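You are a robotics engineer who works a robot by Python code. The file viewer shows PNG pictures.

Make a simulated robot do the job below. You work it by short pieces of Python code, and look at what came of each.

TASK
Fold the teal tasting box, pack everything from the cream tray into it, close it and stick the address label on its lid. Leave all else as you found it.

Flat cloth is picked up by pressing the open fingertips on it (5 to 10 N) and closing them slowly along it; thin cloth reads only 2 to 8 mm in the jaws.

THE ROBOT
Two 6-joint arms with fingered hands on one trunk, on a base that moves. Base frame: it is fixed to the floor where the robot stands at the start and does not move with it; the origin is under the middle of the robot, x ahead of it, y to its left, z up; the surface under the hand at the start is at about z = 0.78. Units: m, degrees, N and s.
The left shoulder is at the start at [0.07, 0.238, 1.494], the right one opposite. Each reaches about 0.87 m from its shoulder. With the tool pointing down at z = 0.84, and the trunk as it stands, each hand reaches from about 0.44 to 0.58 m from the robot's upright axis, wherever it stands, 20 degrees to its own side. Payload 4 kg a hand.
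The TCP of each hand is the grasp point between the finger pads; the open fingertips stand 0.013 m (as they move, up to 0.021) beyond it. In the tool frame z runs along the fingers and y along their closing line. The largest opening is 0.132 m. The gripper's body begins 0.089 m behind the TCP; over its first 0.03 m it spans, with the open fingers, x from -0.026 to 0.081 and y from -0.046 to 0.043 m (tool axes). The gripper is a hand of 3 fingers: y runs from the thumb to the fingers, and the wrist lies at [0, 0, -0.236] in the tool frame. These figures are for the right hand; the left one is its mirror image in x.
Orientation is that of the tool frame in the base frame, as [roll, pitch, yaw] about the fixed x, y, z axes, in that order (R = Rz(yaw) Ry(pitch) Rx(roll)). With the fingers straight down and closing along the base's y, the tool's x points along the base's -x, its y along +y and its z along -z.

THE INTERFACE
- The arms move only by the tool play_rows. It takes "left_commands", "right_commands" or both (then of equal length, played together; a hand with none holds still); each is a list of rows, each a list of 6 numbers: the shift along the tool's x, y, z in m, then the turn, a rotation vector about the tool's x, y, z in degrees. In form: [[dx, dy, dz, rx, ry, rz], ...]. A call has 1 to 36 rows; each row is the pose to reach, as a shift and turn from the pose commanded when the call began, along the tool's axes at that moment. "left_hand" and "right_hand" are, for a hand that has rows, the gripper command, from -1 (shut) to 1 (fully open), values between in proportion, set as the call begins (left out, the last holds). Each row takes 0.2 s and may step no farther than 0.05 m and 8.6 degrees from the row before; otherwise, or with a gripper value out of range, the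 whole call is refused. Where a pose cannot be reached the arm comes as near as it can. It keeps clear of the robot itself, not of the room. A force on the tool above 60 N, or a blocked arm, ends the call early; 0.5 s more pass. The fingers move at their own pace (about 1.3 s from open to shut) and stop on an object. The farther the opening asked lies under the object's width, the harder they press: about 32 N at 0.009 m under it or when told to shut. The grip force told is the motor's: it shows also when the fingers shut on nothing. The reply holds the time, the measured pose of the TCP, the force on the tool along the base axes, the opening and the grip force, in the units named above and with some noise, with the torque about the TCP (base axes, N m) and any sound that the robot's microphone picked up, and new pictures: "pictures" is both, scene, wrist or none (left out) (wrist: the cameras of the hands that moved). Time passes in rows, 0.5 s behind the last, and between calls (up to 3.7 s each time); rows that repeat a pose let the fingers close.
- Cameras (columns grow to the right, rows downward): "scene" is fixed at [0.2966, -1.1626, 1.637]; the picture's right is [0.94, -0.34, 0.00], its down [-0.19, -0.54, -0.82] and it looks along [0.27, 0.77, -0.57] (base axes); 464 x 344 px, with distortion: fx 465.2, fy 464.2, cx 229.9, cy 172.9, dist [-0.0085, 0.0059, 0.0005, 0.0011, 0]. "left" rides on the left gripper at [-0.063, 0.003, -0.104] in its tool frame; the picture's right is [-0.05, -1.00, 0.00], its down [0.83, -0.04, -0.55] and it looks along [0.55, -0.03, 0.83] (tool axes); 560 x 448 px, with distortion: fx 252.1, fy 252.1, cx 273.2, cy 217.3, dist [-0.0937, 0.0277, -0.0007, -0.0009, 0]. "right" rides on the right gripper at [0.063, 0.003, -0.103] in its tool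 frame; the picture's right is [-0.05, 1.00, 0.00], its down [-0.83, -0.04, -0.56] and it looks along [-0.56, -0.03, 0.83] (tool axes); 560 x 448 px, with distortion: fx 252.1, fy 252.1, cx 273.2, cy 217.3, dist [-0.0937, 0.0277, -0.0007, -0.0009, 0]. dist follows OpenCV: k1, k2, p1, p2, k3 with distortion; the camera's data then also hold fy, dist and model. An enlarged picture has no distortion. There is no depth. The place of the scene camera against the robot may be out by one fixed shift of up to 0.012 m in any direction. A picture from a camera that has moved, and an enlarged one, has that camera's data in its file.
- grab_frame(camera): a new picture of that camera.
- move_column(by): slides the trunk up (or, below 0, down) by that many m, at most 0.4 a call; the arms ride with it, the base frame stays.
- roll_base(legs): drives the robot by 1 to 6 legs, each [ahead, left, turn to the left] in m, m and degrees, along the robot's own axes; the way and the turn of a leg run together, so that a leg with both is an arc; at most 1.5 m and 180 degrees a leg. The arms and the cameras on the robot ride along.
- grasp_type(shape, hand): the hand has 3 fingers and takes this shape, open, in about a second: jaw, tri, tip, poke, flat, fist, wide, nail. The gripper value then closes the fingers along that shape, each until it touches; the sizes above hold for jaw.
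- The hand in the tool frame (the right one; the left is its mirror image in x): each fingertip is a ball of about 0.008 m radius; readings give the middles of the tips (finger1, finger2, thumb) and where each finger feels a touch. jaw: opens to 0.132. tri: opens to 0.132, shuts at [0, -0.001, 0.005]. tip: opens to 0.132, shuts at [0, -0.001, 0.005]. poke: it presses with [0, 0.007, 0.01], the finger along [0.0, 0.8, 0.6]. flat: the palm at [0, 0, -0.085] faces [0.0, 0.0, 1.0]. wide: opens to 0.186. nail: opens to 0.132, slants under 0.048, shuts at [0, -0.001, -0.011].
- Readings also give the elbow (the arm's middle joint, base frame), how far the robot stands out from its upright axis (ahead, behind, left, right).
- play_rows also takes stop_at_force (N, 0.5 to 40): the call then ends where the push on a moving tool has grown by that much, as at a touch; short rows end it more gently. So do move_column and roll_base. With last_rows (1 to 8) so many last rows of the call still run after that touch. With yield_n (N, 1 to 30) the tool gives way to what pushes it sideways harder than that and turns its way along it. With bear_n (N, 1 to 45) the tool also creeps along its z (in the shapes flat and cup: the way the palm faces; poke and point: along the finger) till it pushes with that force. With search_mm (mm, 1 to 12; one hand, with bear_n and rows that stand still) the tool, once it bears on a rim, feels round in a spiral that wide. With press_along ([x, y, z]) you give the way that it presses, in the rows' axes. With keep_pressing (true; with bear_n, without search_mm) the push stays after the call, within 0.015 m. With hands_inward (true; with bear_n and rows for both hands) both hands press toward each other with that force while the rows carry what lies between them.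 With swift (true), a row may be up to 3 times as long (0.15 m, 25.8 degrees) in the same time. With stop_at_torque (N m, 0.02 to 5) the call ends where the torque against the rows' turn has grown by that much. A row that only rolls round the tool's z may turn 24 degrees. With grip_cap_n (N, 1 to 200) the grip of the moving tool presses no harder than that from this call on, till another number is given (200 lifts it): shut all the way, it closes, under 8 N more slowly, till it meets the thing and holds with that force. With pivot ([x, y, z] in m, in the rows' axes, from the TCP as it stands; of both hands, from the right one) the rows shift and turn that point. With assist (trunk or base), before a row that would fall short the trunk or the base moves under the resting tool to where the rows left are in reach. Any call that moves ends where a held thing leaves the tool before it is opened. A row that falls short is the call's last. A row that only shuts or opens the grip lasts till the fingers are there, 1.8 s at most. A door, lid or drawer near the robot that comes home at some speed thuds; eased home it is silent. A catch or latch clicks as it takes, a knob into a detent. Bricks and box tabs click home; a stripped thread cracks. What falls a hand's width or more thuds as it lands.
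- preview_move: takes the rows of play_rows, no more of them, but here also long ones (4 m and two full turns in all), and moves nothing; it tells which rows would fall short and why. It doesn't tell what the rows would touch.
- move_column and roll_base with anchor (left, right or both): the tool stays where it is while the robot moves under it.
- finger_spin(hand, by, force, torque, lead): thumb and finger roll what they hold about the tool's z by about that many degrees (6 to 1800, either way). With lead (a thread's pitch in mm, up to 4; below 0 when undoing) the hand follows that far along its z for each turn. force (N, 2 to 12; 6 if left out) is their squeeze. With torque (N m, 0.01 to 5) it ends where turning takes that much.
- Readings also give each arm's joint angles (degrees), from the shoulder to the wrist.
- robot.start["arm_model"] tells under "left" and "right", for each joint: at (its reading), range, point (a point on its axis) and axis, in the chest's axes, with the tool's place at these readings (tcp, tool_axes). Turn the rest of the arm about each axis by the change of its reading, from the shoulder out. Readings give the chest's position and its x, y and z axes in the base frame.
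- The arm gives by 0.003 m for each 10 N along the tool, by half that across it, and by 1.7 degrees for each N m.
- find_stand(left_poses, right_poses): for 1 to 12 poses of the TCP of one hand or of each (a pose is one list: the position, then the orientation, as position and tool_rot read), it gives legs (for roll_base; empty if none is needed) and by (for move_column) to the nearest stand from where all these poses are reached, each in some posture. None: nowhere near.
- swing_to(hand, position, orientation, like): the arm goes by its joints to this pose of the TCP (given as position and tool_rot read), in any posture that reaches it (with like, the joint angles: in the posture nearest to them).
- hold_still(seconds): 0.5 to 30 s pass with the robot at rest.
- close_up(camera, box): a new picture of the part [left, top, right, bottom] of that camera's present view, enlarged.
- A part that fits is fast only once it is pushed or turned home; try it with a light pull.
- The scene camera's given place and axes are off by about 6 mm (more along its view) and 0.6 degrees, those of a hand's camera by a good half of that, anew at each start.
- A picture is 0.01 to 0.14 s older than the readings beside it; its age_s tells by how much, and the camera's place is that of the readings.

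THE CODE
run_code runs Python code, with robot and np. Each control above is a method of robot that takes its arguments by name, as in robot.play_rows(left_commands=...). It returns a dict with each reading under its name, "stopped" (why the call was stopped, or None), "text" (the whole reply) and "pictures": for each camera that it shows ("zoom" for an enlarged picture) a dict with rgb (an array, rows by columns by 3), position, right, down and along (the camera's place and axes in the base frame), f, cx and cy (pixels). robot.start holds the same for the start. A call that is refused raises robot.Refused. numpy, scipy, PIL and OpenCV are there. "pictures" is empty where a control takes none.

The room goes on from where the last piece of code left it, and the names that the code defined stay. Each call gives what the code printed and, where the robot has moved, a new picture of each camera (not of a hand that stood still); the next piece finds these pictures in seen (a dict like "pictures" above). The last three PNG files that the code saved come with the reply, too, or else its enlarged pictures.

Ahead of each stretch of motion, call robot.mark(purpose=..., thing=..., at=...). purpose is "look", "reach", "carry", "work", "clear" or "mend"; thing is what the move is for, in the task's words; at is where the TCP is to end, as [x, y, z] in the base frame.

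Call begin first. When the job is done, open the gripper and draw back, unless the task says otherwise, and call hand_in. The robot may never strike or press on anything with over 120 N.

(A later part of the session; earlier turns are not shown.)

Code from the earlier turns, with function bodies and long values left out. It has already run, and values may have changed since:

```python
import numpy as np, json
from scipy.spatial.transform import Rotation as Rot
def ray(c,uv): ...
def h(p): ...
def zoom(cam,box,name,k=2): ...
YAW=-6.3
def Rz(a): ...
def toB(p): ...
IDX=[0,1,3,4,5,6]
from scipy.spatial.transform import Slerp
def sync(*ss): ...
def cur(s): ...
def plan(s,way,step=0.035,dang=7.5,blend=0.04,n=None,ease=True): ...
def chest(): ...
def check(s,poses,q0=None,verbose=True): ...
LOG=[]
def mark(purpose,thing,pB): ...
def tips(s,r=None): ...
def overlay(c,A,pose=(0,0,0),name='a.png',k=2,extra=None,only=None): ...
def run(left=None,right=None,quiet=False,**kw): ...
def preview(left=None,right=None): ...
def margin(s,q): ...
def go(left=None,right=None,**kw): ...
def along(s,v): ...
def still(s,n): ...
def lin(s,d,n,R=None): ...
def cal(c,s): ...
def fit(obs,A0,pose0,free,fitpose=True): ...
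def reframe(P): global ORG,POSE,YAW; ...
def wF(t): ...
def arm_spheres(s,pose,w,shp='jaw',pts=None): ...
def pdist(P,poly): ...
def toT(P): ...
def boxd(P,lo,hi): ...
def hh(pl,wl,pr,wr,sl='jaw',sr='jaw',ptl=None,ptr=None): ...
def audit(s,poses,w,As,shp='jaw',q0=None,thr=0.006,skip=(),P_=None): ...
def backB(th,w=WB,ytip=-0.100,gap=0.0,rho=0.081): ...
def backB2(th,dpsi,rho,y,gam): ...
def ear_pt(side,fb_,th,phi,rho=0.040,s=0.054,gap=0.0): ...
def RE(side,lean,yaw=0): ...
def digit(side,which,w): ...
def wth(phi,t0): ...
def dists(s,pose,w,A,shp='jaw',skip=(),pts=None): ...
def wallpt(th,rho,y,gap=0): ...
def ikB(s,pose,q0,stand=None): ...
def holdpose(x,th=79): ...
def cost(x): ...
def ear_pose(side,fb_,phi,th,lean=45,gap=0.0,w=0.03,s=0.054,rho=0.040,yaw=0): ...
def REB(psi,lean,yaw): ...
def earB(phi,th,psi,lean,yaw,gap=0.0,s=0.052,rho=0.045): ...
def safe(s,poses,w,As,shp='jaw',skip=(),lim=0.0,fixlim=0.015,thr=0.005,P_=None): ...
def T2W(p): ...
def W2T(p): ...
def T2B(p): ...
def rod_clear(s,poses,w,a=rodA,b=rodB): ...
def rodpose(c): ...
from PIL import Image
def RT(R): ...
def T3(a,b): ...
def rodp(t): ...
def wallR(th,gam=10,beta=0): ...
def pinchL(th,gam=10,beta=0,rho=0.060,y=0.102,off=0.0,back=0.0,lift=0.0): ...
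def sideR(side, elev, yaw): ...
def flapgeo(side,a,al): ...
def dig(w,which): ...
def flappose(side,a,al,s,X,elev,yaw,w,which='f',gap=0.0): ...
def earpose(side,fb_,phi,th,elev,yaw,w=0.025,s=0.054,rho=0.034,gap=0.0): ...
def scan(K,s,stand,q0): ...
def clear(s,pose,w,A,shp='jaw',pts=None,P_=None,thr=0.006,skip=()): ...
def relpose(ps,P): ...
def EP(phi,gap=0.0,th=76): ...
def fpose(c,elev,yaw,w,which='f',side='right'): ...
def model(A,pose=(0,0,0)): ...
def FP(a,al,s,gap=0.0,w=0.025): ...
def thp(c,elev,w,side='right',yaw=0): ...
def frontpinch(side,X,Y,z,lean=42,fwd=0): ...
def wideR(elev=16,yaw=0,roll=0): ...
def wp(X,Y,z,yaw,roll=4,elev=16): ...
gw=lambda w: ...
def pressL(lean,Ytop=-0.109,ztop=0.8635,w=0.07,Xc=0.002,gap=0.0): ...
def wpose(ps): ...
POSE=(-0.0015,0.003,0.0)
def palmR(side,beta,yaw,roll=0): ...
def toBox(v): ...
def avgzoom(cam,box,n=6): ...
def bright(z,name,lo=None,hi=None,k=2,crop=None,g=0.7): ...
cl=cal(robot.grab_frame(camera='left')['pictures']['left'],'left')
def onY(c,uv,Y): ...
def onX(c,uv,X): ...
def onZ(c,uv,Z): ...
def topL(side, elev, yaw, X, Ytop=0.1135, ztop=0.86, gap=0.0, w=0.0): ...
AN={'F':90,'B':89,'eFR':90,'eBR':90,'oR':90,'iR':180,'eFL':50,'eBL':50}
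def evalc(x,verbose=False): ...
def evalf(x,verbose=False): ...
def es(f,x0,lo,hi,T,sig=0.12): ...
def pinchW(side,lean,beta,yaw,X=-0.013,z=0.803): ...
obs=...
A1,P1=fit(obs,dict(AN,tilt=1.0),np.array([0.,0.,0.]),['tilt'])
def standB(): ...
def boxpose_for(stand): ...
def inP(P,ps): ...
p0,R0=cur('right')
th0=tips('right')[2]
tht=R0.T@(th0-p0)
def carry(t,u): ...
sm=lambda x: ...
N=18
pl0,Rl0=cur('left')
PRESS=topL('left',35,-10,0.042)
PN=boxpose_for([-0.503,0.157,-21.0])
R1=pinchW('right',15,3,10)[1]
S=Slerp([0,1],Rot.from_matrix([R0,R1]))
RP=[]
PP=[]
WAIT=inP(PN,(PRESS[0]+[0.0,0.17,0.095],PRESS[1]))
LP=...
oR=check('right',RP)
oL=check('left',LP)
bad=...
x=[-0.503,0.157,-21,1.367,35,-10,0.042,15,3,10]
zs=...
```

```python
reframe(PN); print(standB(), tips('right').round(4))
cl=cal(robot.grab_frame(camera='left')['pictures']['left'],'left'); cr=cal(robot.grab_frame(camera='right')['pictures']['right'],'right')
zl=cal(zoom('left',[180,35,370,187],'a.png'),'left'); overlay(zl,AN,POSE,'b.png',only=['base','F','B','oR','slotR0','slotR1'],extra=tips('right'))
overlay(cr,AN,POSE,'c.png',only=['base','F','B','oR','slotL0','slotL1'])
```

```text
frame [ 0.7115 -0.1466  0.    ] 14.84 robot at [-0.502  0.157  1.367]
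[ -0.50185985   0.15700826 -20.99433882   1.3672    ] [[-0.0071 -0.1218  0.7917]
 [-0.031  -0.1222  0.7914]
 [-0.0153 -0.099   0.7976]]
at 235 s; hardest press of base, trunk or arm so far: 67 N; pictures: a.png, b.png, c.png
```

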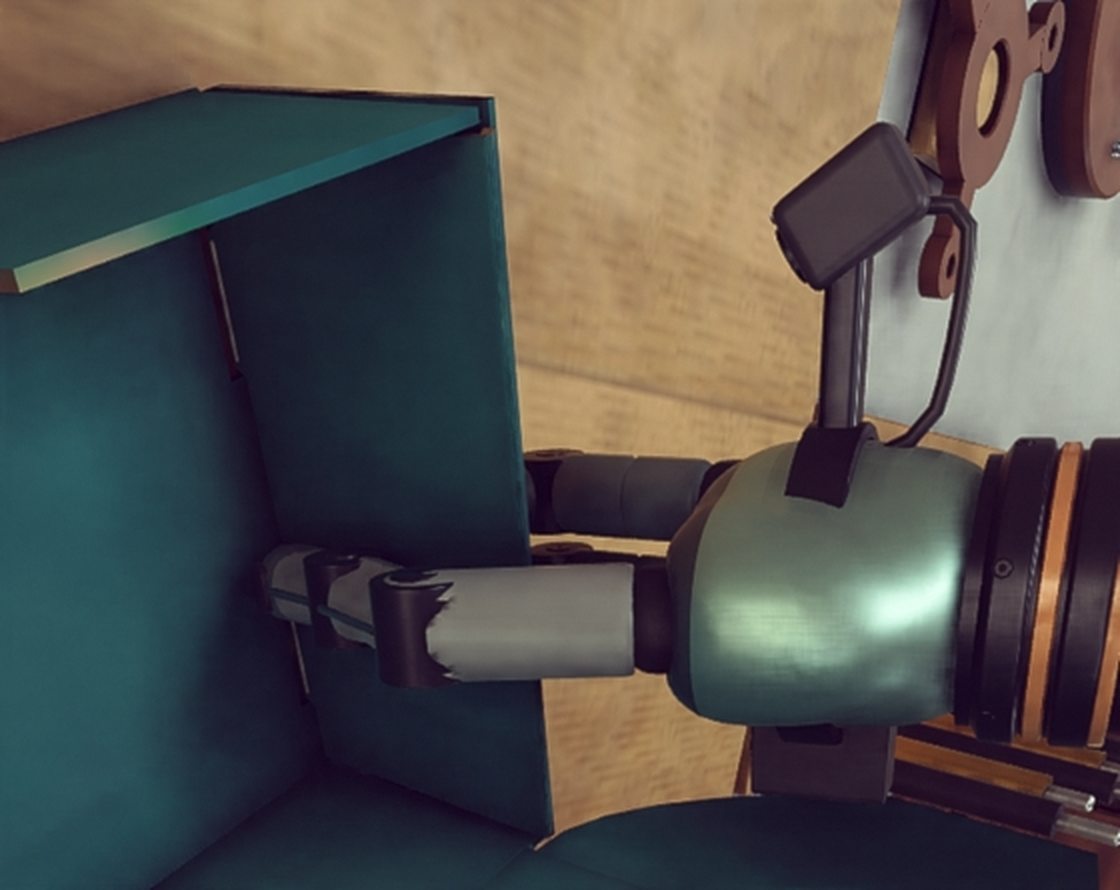

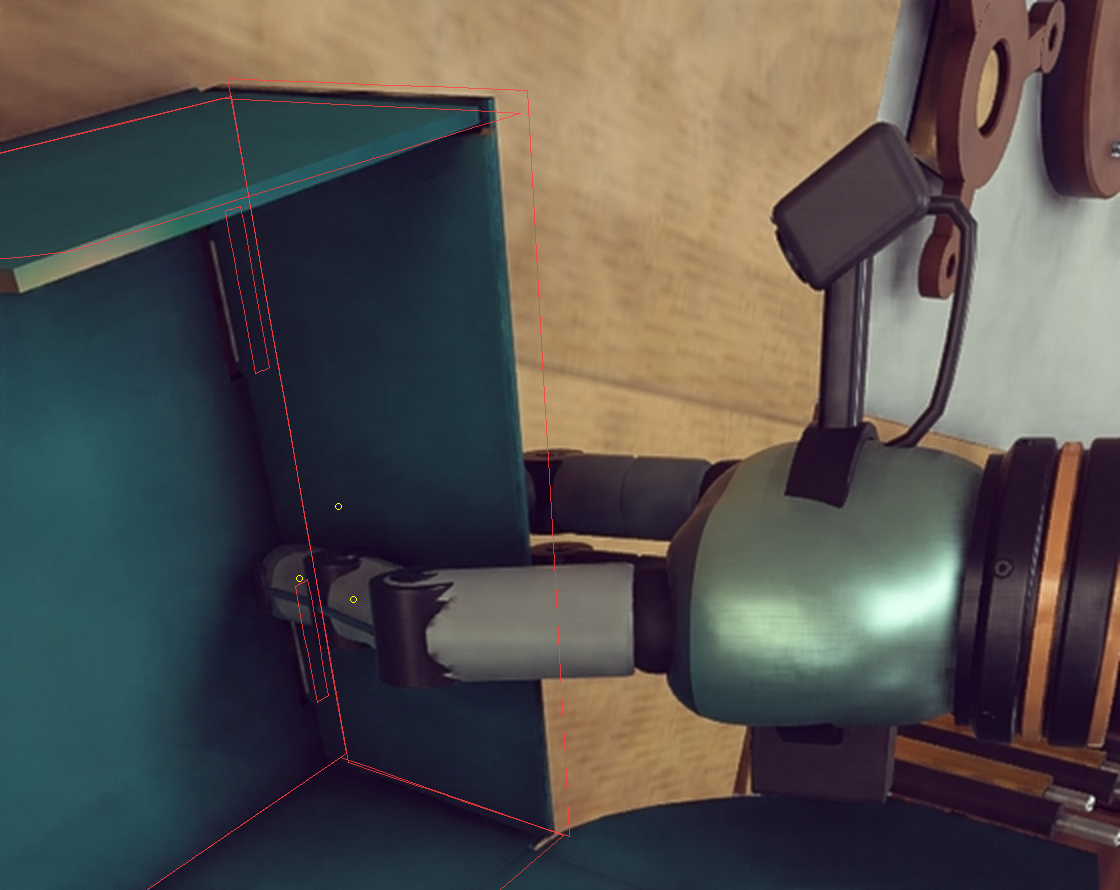

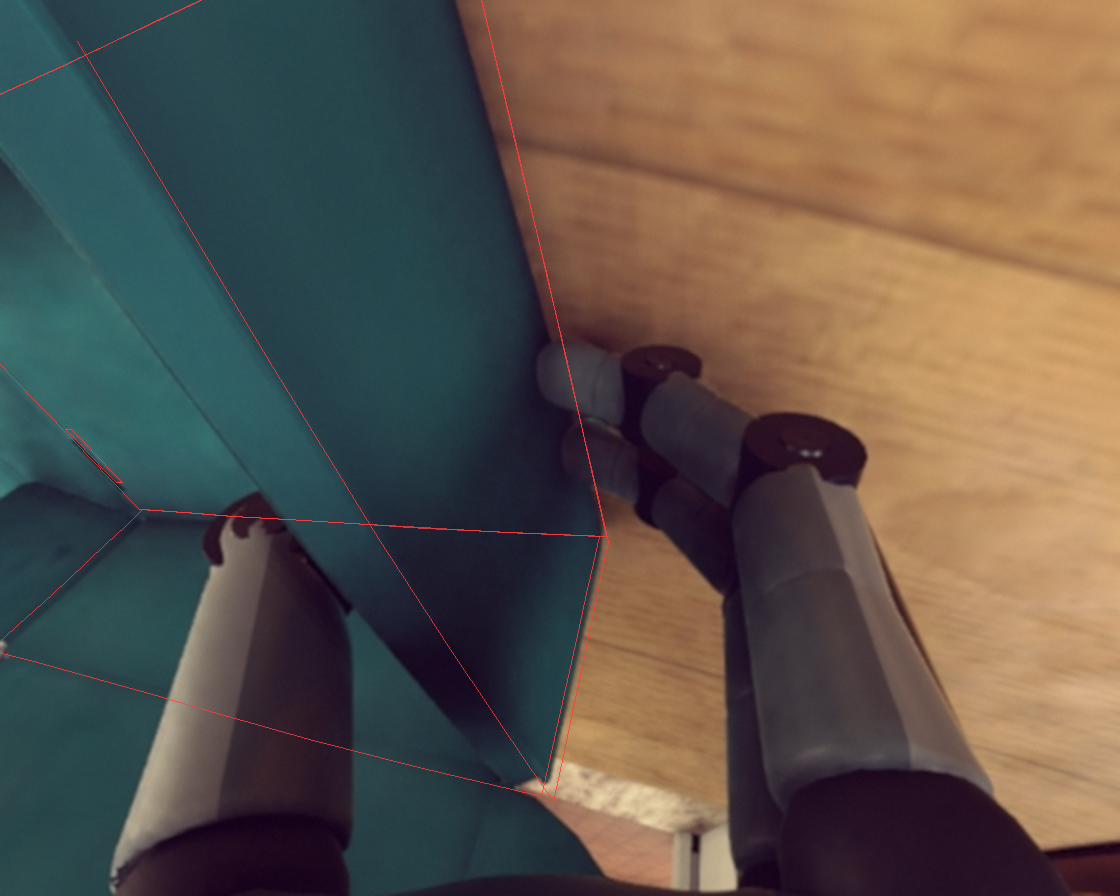

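```python
def plane(c,a,b):
    d1=Rz(YAW).T@ray(c,a)[0]; d2=Rz(YAW).T@ray(c,b)[0]; n=np.cross(d1,d2); n/=np.linalg.norm(n); return n,n@toB(c['position'])
def lineX(p1,p2,Xs):
    out=[]
    for X in Xs:
        yz=np.linalg.solve(np.array([p1[0][1:],p2[0][1:]]),np.array([p1[1]-p1[0][0]*X,p2[1]-p2[0][0]*X])); out.append(np.r_[X,yz].round(4))
    return out
print(lineX(plane(cr,h((2,152)),h((258,488))),plane(zl,h((495,140)),h((551,825))),[0.06,0.04,0,-0.06]))
PRESS=topL('left',35,-10,0.041,Ytop=0.1095,ztop=0.860,gap=0.012)
LP=plan('left',[(PRESS[0]+[0,0.06,0.045],PRESS[1]),PRESS],step=0.028)
oL=check('left',LP); pr=check('right',[cur('right')])[0][1]
for i,ps_ in enumerate(LP):
    wl=max(0,0.15-0.022*i)
    print(i,ps_[0].round(3),'m%.0f'%margin('left',oL[i][0]),clear('left',ps_,wl,AN,'jaw',oL[i][1],(0,0.004,0),0.02),hh(ps_,wl,cur('right'),0.009,ptl=oL[i][1],ptr=pr))
print(preview(left=LP+[(PRESS[0]-[0,0,0.015],PRESS[1]),(PRESS[0]-[0,0,0.03],PRESS[1])])['text'])
```

```text
[array([ 0.06  , -0.1067,  0.8589]), array([ 0.04  , -0.1071,  0.8589]), array([ 0.    , -0.1079,  0.8589]), array([-0.06  , -0.1092,  0.8589])]
left rows 8 min margin 4.0 err 0.0000 jump 9 end q [ 34. -10.  43.  48. -68.  90.]
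right rows 1 min margin 6.0 err 0.0000 jump 1 end q [ 40. -10.  33.   7. -80.  84.]
0 [0.042 0.043 0.968] m16 {} ('thtip', 'wrist', np.float64(101.3))
1 [0.042 0.018 0.959] m13 {} ('thtip', 'wrist', np.float64(83.5))
2 [ 0.041 -0.008  0.95 ] m10 {} ('thtip', 'wrist', np.float64(68.7))
3 [ 0.041 -0.032  0.941] m8 {} ('thtip', 'wrist', np.float64(58.9))
4 [ 0.041 -0.057  0.929] m6 {} ('thtip', 'palm', np.float64(42.4))
5 [ 0.041 -0.078  0.914] m5 {} ('thtip', 'palm', np.float64(22.9))
6 [ 0.041 -0.1    0.898] m4 {'fctip-iR': 17.6, 'fatip-iR': 19.8} ('thtip', 'palm', np.float64(13.6))
7 [ 0.041 -0.11   0.89 ] m4 {'fc1-F': 19.9, 'fc2-F': 18.4, 'forearm-T': 15.8, 'fctip-eFR': 18.6, 'fctip-oR': 14.4, 'fc0-oR': 19.3, 'fatip-oR': 15.3, 'fctip-iR': 14.4, 'fc0-iR': 16.7, 'fatip-iR': 14.2, 'fa0-iR': 18.4} ('thtip', 'cam', np.float64(13.2))
left hand would fall short: row 7 (row 7: the arm would meet the other arm; short by 0.01 m and 0.0 degrees; another posture of the arm reaches the last pose; with assist the robot looks for a place from which the rows are in reach)
left fingertips at the last pose, as now bent (base frame): [[0.785, -0.195, 0.792], [0.761, -0.197, 0.792], [0.78, -0.291, 0.93]]
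at 235 s; hardest press of base, trunk or arm so far: 67 N; pictures: scene
```

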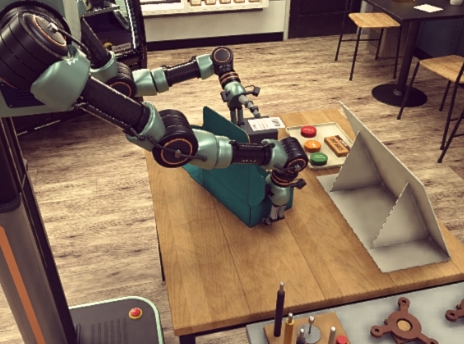

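```python
mark('reach','teal tasting box: top of the right side wall',PRESS[0]-[0,0,0.012])
MID=(PRESS[0]+[0,0.045,0.036],PRESS[1])
LP=plan('left',[MID],step=0.022)
r=go(left=LP,left_hand=-1,grip_cap_n=200); print(r['left_fingertips'],tips('left').round(4))
LP=plan('left',[PRESS],step=0.025)
print(preview(left=LP+[(PRESS[0]-[0,0,0.015],PRESS[1]),(PRESS[0]-[0,0,0.025],PRESS[1])])['text'])
```

```text
t 237.3 stopped: None
  left B [ 0.0393 -0.0639  0.9235] z [-0.152 -0.807 -0.571] y [ 0.105  0.561 -0.821] F [-0.9  0.4  0.8] T [ 0.05 -0.02  0.  ] w 0.1063 g 0.2 dev [-0.0016  0.0011 -0.0024]
  right B [-0.0174 -0.1137  0.7973] z [-0.055  0.262 -0.964] y [-0.171 -0.953 -0.249] F [1.  0.3 2.7] T [-0.    0.06  0.02] w 0.0089 g 8.7 dev [ 0.0022  0.001  -0.0009]
   | right_touch: [[0.0099, 0.0012, 0.0054], [-0.0122, 0.0057, 0.0063], [0.0011, -0.0079, 0.0034]]
   | left joints allow a turn about the tool's z of: [270.0, -70.0]
   | hardest press of base, trunk or arm so far: 67 N
   | stops so far: 2, the hardest at 71 N
[[-0.011, 0.058, 0.0051], [0.0121, 0.0573, 0.0049], [-0.0003, -0.0641, 0.004]] [[ 0.0555 -0.0375  0.873 ]
 [ 0.0327 -0.0334  0.8737]
 [ 0.0323 -0.1031  0.9739]]
every row is in reach
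left fingertips at the last pose, as now bent (base frame): [[0.786, -0.217, 0.82], [0.762, -0.219, 0.82], [0.779, -0.28, 0.91]]
at 238 s; hardest press of base, trunk or arm so far: 67 N; pictures: scene, left
```

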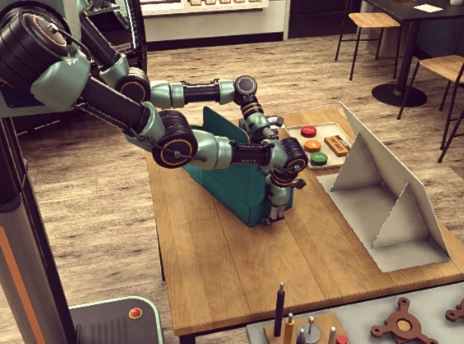

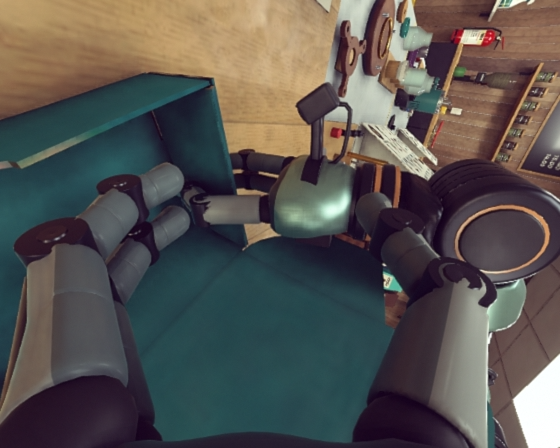

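```python
r=robot.grab_frame(camera='left'); print(r['text'][:900]); Image.fromarray(r['pictures']['left']['rgb']).save('a.png')
```

```text
taken
at 240 s; hardest press of base, trunk or arm so far: 67 N; pictures: a.png
```

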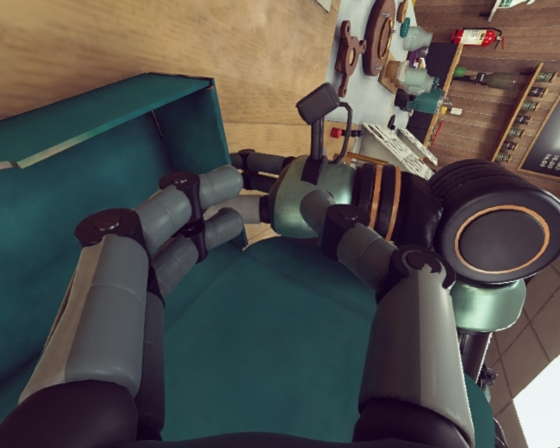

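```python
LP=plan('left',[PRESS],n=6)
r=go(left=LP,left_hand=-1); print(r['left_fingertips'],tips('left').round(4))
cr=cal(robot.grab_frame(camera='right')['pictures']['right'],'right'); Image.fromarray(cr['rgb']).resize((1120,896),Image.LANCZOS).save('b.png')
cl=cal(robot.grab_frame(camera='left')['pictures']['left'],'left'); Image.fromarray(cl['rgb']).resize((1120,896),Image.LANCZOS).save('a.png')
```

```text
t 242.6 stopped: None
  left B [ 0.0374 -0.1089  0.8893] z [-0.152 -0.807 -0.571] y [ 0.105  0.561 -0.821] F [0.2 0.3 0.3] T [-0.01 -0.01  0.01] w 0.0 g 31.9 dev [-0.0035  0.0011 -0.0006]
  right B [-0.0183 -0.1142  0.7984] z [-0.055  0.263 -0.963] y [-0.171 -0.953 -0.251] F [-0.2  0.6  2.1] T [-0.02  0.03  0.  ] w 0.0087 g 8.5 dev [0.0014 0.0005 0.0002]
   | right_touch: [[0.0101, 0.0015, 0.0049], [-0.0136, 0.0059, 0.0075], [0.0007, -0.0076, 0.0018]]
   | left joints allow a turn about the tool's z of: [260.0, -80.0]
   | hardest press of base, trunk or arm so far: 67 N
   | stops so far: 2, the hardest at 71 N
[[-0.0114, -0.0023, 0.0031], [0.0125, -0.0013, 0.003], [0.0, -0.0002, 0.0007]] [[ 0.0479 -0.1148  0.8894]
 [ 0.0246 -0.1097  0.8887]
 [ 0.0373 -0.1096  0.8891]]
at 245 s; hardest press of base, trunk or arm so far: 67 N; pictures: scene, left, b.png, a.png
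```

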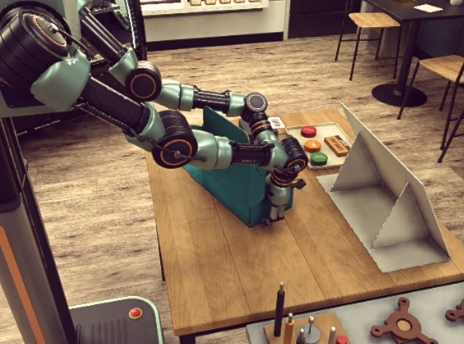

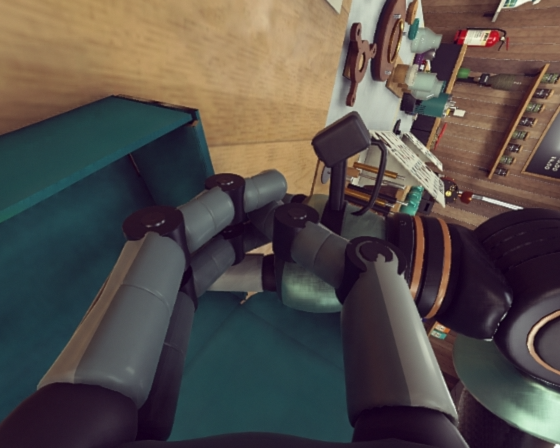

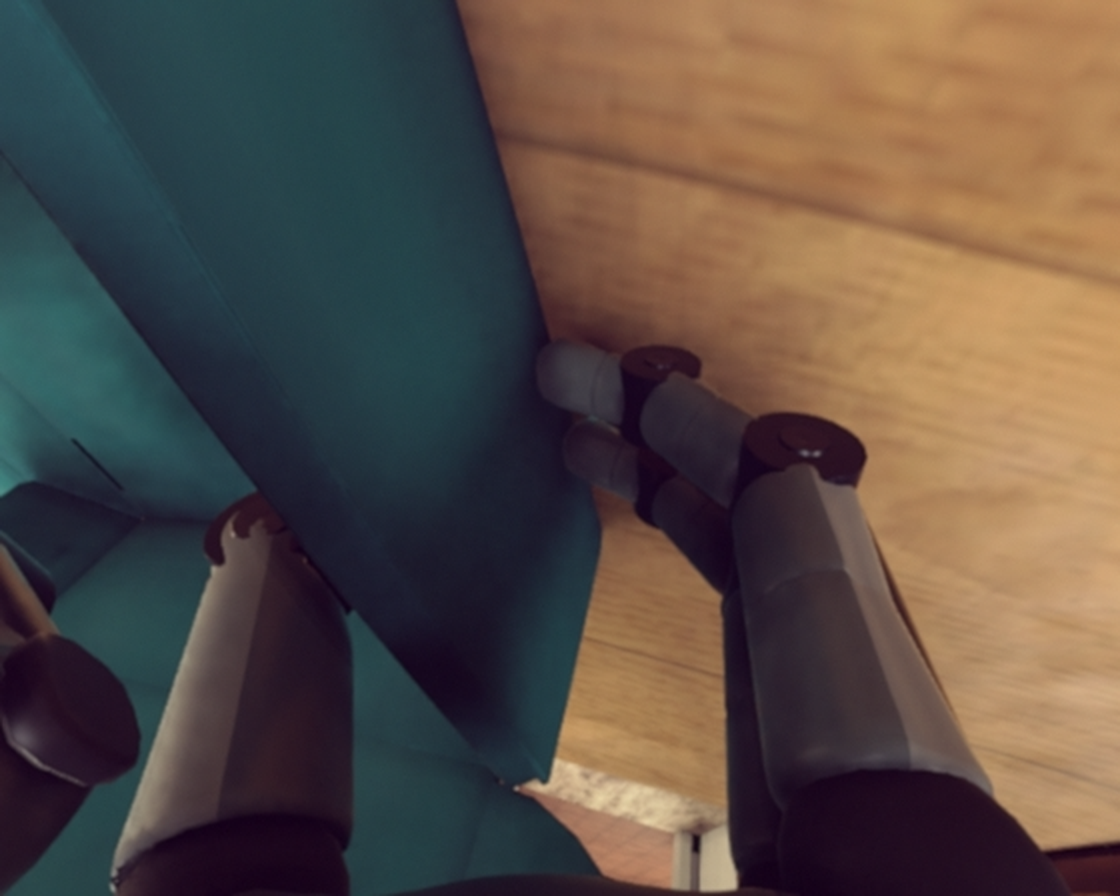

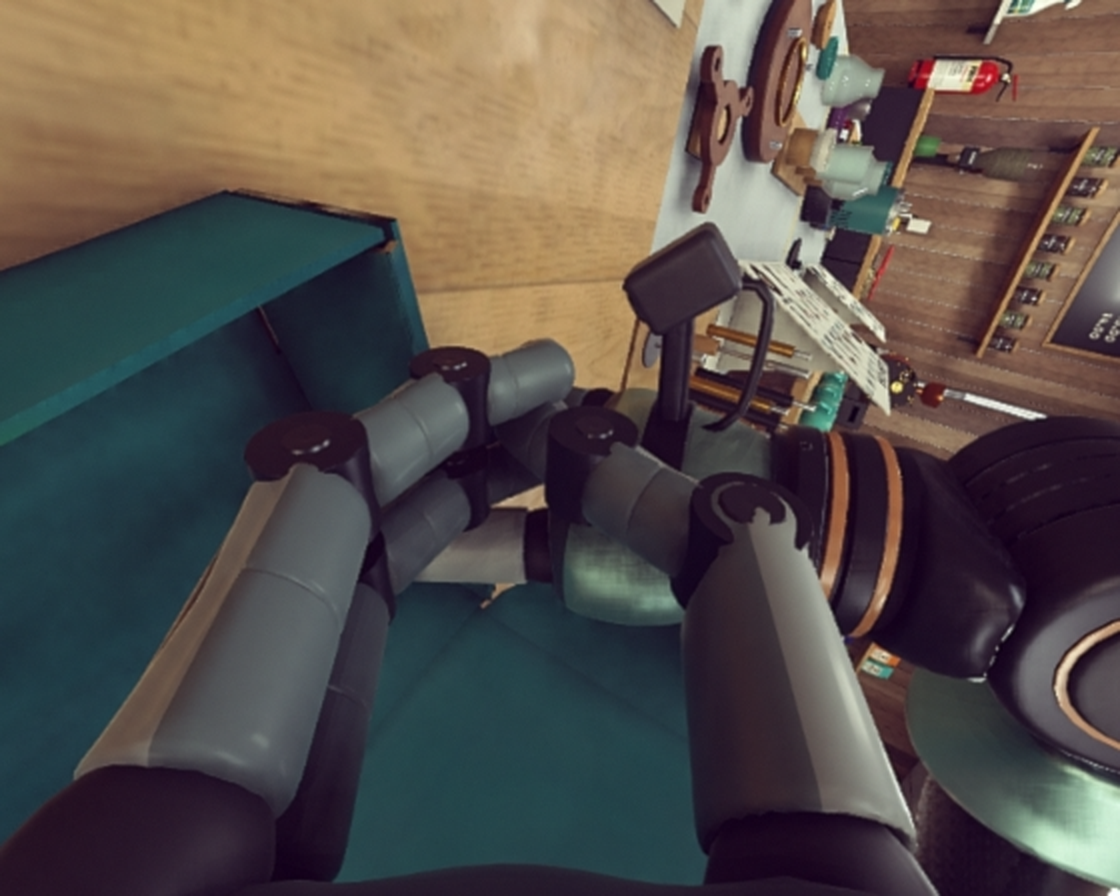

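```python
mark('work','teal tasting box: press the right wall top down till the tabs click',cur('left')[0]-[0,0,0.026])
ps=lin('left',[0,0,-0.028],5); print(preview(left=ps+[(ps[-1][0]-[0,0,0.01],ps[-1][1])])['text'][:200])
r=go(left=ps,stop_at_force=3); print(tips('left').round(4))
if r and r['stopped']:
    r=run(left=still('left',8),bear_n=22,press_along=along('left',[0,0,-1])); print(tips('left').round(4))
cl=cal(robot.grab_frame(camera='left')['pictures']['left'],'left'); Image.fromarray(cl['rgb']).resize((1120,896),Image.LANCZOS).save('a.png')
```

```text
every row is in reach
left fingertips at the last pose, as now bent (base frame): [[0.789, -0.246, 0.852], [0.765, -0.247, 0.851], [0.776, -0.244, 0.851]]
t 248.0 stopped: stopped in row 5 (left hand): the force on the tool changed by as much as was asked; the commanded pose now lies on the row's line, as far along as the tool got
  left B [ 0.0375 -0.1101  0.8699] z [-0.149 -0.805 -0.575] y [ 0.107  0.565 -0.818] F [-0.7 -0.  -0.3] T [0.02 0.03 0.  ] w 0.0 g 32.0 dev [0. 0. 0.]
  right B [-0.0184 -0.1143  0.7984] z [-0.055  0.263 -0.963] y [-0.171 -0.953 -0.251] F [0.3 0.4 0.5] T [-0.02 -0.03 -0.02] w 0.0087 g 8.7 dev [0.0012 0.0004 0.0002]
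   | right_touch: [[0.0096, 0.0006, 0.0054], [-0.0135, 0.0051, 0.0067], [0.0011, -0.0075, 0.0033]]
   | left joints allow a turn about the tool's z of: [250.0, -80.0]
   | hardest press of base, trunk or arm so far: 67 N
   | stops so far: 2, the hardest at 71 N
   | stopped in row 5 (left hand): the force on the tool changed by as much as was asked; the commanded pose now lies on the row's line, as far along as the tool got
[[ 0.0484 -0.1158  0.8715]
 [ 0.0247 -0.1109  0.8692]
 [ 0.0374 -0.1107  0.8697]]
t 250.1 stopped: None
  left B [ 0.04   -0.1126  0.8625] z [-0.15  -0.812 -0.564] y [ 0.108  0.553 -0.826] F [-5.5  1.  20.8] T [ 0.04 -0.03  0.05] w 0.0 g 32.0 dev [0. 0. 0.]
  right B [-0.0191 -0.1136  0.7968] z [-0.05   0.263 -0.964] y [-0.172 -0.953 -0.251] F [ 4.5 -0.8  0.3] T [-0.09  0.01 -0.01] w 0.0071 g 12.0 dev [ 0.0006  0.0011 -0.0014]
   | left_mean force: [-3.75, 0.51, 15.23]
   | left_touch: [-, -, [0.0002, -0.0006, -0.0008]]
   | right_mean force: [3.64, -0.84, 0.06]
   | right_touch: [[0.011, 0.001, 0.0039], [-0.0125, 0.0062, 0.0062], [0.0014, -0.0066, 0.0028]]
   | left joints allow a turn about the tool's z of: [250.0, -90.0]
   | hardest press of base, trunk or arm so far: 67 N
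   | stops so far: 2, the hardest at 71 N
[[ 0.0508 -0.119   0.8698]
 [ 0.0272 -0.115   0.8671]
 [ 0.0396 -0.1142  0.8621]]
at 250 s; hardest press of base, trunk or arm so far: 67 N; pictures: scene, left, a.png
```

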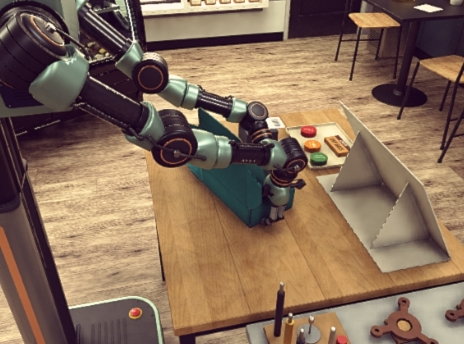

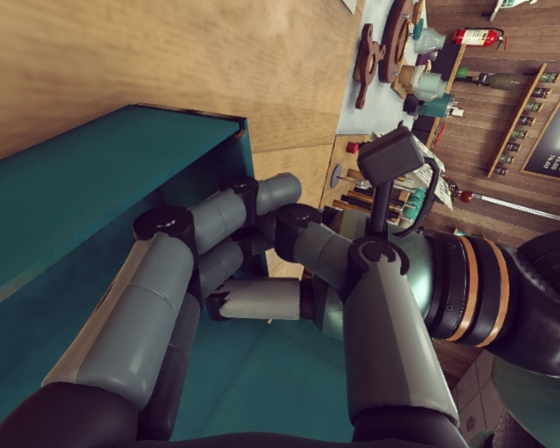

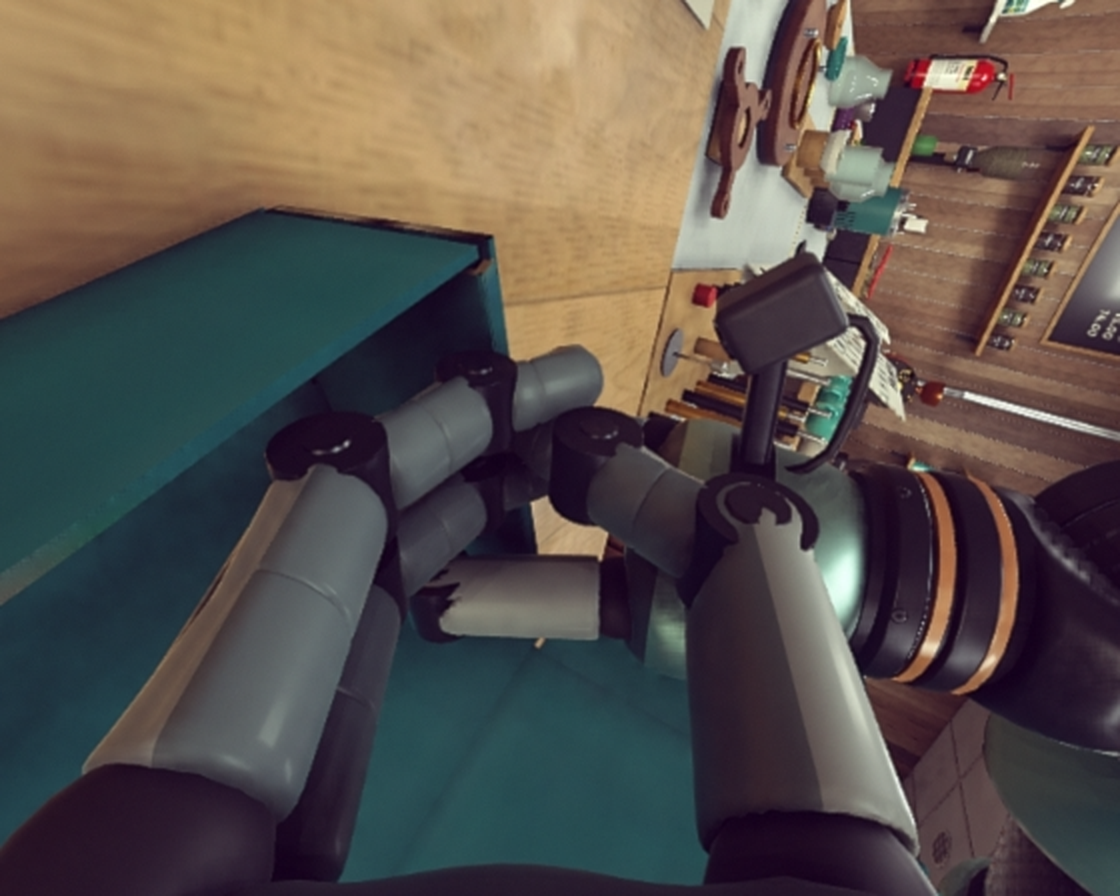

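```python
print([ (k,v) for k,v in LOG[-1].items() if 'sound' in k or 'hear' in k or 'mic' in k]); print(LOG[-1]['text'][-500:])
za=avgzoom('left',[130,165,210,229],5); bright(za,'a.png')
zb=avgzoom('left',[205,95,285,159],3); bright(zb,'b.png')
cr=cal(robot.grab_frame(camera='right')['pictures']['right'],'right'); Image.fromarray(cr['rgb']).resize((1120,896),Image.LANCZOS).save('c.png')
```

```text
[]
angles: [40.0, -10.2, 0.0, 32.8, 6.3, -79.9, 84.1]
right_elbow: [0.4556, -0.3358, 1.1432]
left joints allow a turn about the tool's z of: [250.0, -90.0]
trunk travel left (down, up): [-0.813, 0.127]
robot x, y, heading: [0.1798, -0.1258, -6.1]
stands out: [0.674, 0.265, 0.301, 0.301]
chest position: [0.1819, -0.1235, 1.3676]
chest axes: [[0.9942, -0.1073, -0.0007], [0.1073, 0.9942, -0.0001], [0.0007, 0.0, 1.0]]
hardest press of base, trunk or arm so far: 67 N
stops so far: 2, the hardest at 71 N
at 250 s; hardest press of base, trunk or arm so far: 67 N; pictures: a.png, b.png, c.png
```

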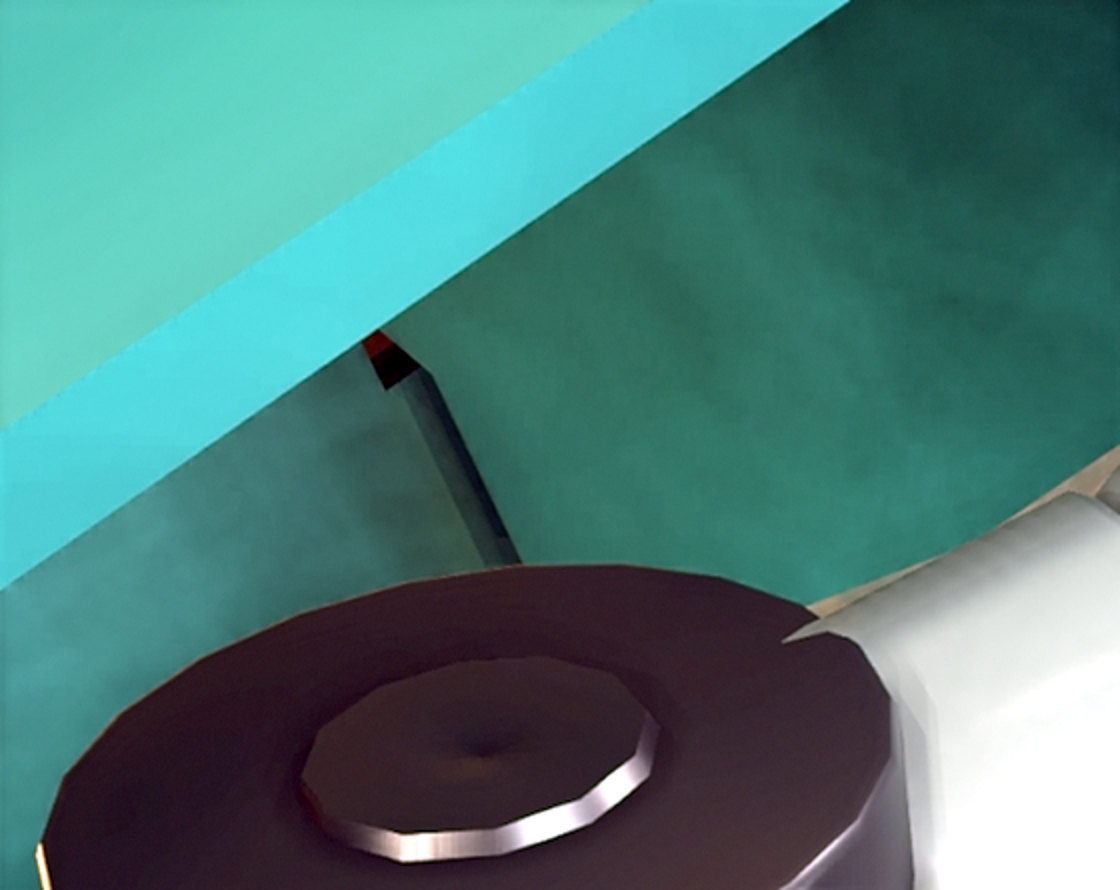

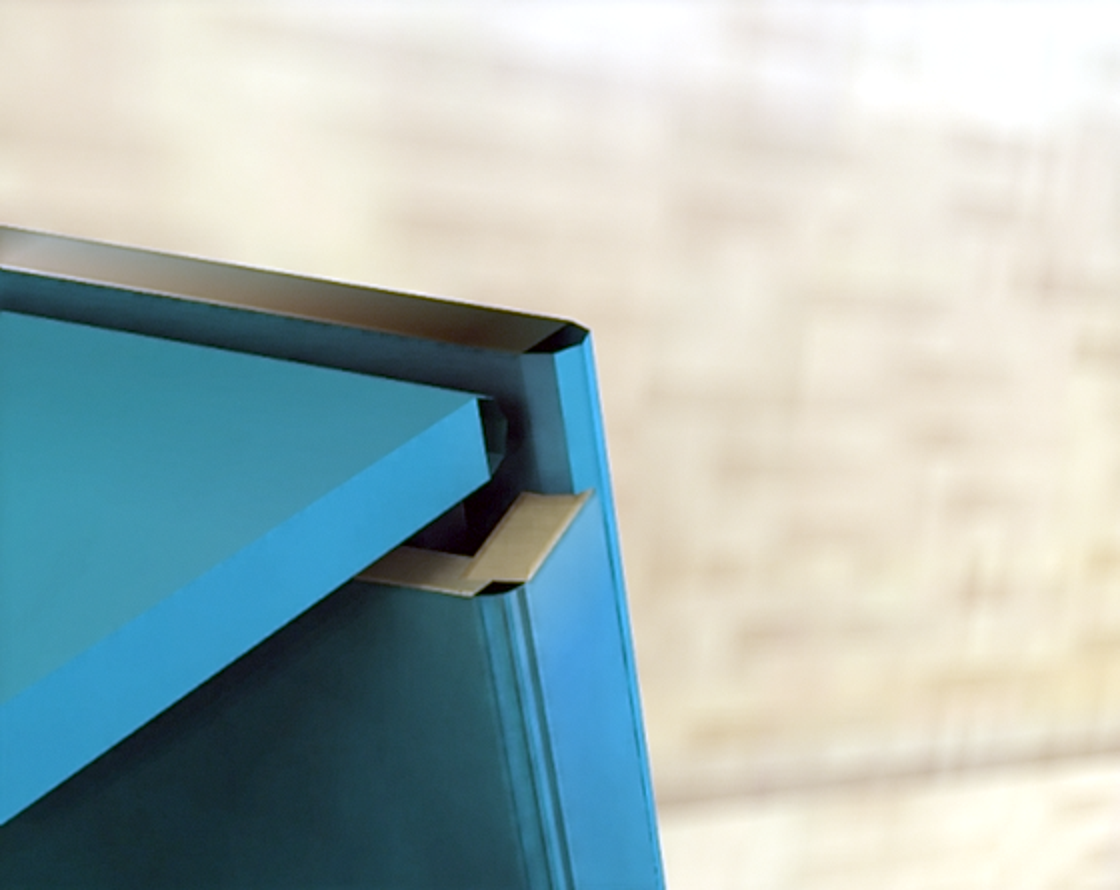

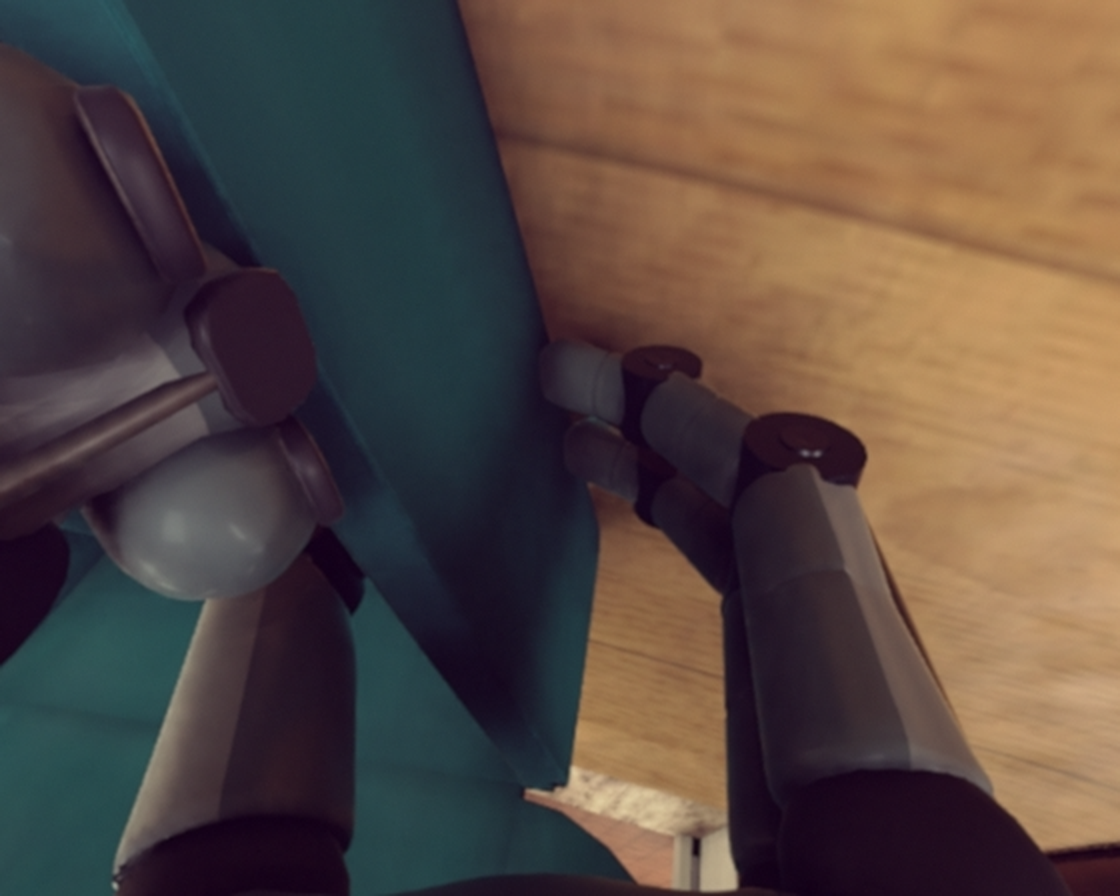

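```python
print([r['time'] for r in LOG if 'click' in r['text'] or 'sound' in r['text']])
zb=cal(zb,'left'); za=cal(za,'left')
for X in (0.0715,):
    for n,uv in (('outer top',(590,490)),('outer bot',(525,492)),('inner top',(527,583)),('inner bot',(468,572)),('iw inner top',(478,596)),('iw inner low',(358,580)),('iw outer',(405,546))):
        print(n,onX(zb,h(uv),X).round(4))
print('Ftop out',onX(zb,h((480,398)),0.0775).round(4),'Ftop in',onX(zb,h((490,480)),0.0745).round(4))
print('slot near corner',onZ(za,h((387,390)),0.7828).round(4),'wall bottom',onY(za,h((422,368)),-0.1065).round(4),onY(za,h((520,562)),-0.1065).round(4))
```

```text
[]
outer top [ 0.0715 -0.1211  0.8529]
outer bot [ 0.0715 -0.1201  0.8511]
inner top [ 0.0715 -0.1149  0.8555]
inner bot [ 0.0715 -0.1147  0.8533]
iw inner top [ 0.0715 -0.1135  0.8547]
iw inner low [ 0.0715 -0.1127  0.8506]
iw outer [ 0.0715 -0.1152  0.8503]
Ftop out [ 0.0775 -0.1139  0.8556] Ftop in [ 0.0745 -0.1149  0.8546]
slot near corner [ 0.0231 -0.1047  0.7828] wall bottom [ 0.0234 -0.1065  0.7834] [ 0.0118 -0.1065  0.7844]
at 250 s; hardest press of base, trunk or arm so far: 67 N; pictures: none, as the robot has not moved
```

```python
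p,R=cur('left')
ps=[(p+[0,0,0.009],R),(p+[0,0.002,0.016],R),(p+[0,0.0055,0.015],R)]
r=run(left=ps); sync('left'); print(tips('left').round(4))
```

```text
t 251.9 stopped: None
  left B [ 0.0371 -0.1035  0.8688] z [-0.151 -0.805 -0.574] y [ 0.106  0.564 -0.819] F [ 0.3  0.  -0.2] T [-0.02 -0.03  0.  ] w 0.0 g 31.7 dev [-0.0029  0.0035 -0.0087]
  right B [-0.0187 -0.1133  0.7966] z [-0.056  0.26  -0.964] y [-0.171 -0.954 -0.248] F [-0.3  0.4  0.8] T [-0.03  0.01 -0.01] w 0.0071 g 8.5 dev [ 0.001   0.0014 -0.0016]
   | right_touch: [[0.0107, 0.0008, 0.0045], [-0.0124, 0.0049, 0.0077], [0.001, -0.0082, 0.0033]]
   | left joints allow a turn about the tool's z of: [250.0, -80.0]
   | hardest press of base, trunk or arm so far: 67 N
   | stops so far: 2, the hardest at 71 N
[[ 0.0481 -0.1089  0.8709]
 [ 0.025  -0.1047  0.8704]
 [ 0.0375 -0.1042  0.868 ]]
at 252 s; hardest press of base, trunk or arm so far: 67 N; pictures: scene, left
```

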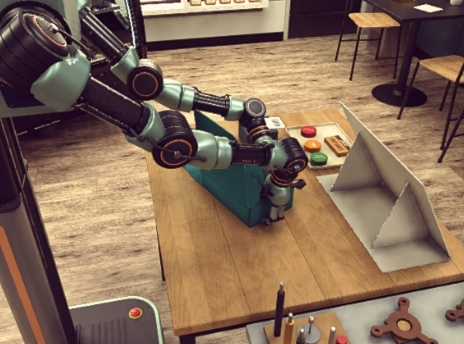

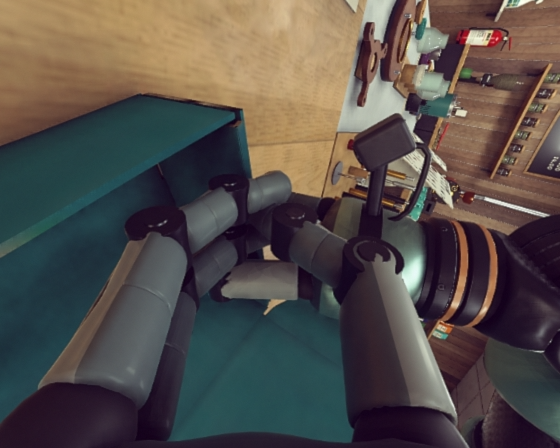

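```python
p,R=cur('left'); ps=[(p+[0,-0.002,0],R)]*11
r=run(left=ps,bear_n=27,press_along=along('left',[0,0,-1])); print(tips('left').round(4))
za=avgzoom('left',[130,160,210,224],4); bright(za,'a.png')
zb=avgzoom('left',[205,90,285,154],3); bright(zb,'b.png')
```

```text
t 256.9 stopped: None
  left B [ 0.0392 -0.1058  0.8617] z [-0.154 -0.816 -0.558] y [ 0.105  0.548 -0.83 ] F [-4.4  5.4 25.9] T [-0.23  0.14  0.02] w 0.0 g 31.6 dev [0. 0. 0.]
  right B [-0.0189 -0.1129  0.7979] z [-0.05   0.258 -0.965] y [-0.171 -0.954 -0.246] F [ 4.8 -1.3  0. ] T [-0.05 -0.02 -0.04] w 0.0072 g 11.5 dev [ 0.0008  0.0017 -0.0003]
   | left_mean force: [-6.25, 4.7, 23.45]
   | left_touch: [-, -, [0.0014, -0.0021, 0.0053]]
   | right_mean force: [4.29, -0.18, -0.06]
   | right_touch: [[0.0118, 0.0004, 0.0041], [-0.013, 0.005, 0.0051], [0.0015, -0.0069, 0.003]]
   | left joints allow a turn about the tool's z of: [250.0, -90.0]
   | hardest press of base, trunk or arm so far: 67 N
   | stops so far: 2, the hardest at 71 N
[[ 0.0501 -0.1124  0.8667]
 [ 0.0265 -0.1076  0.8659]
 [ 0.0383 -0.1082  0.8627]]
at 262 s; hardest press of base, trunk or arm so far: 67 N; pictures: scene, left, a.png, b.png
```

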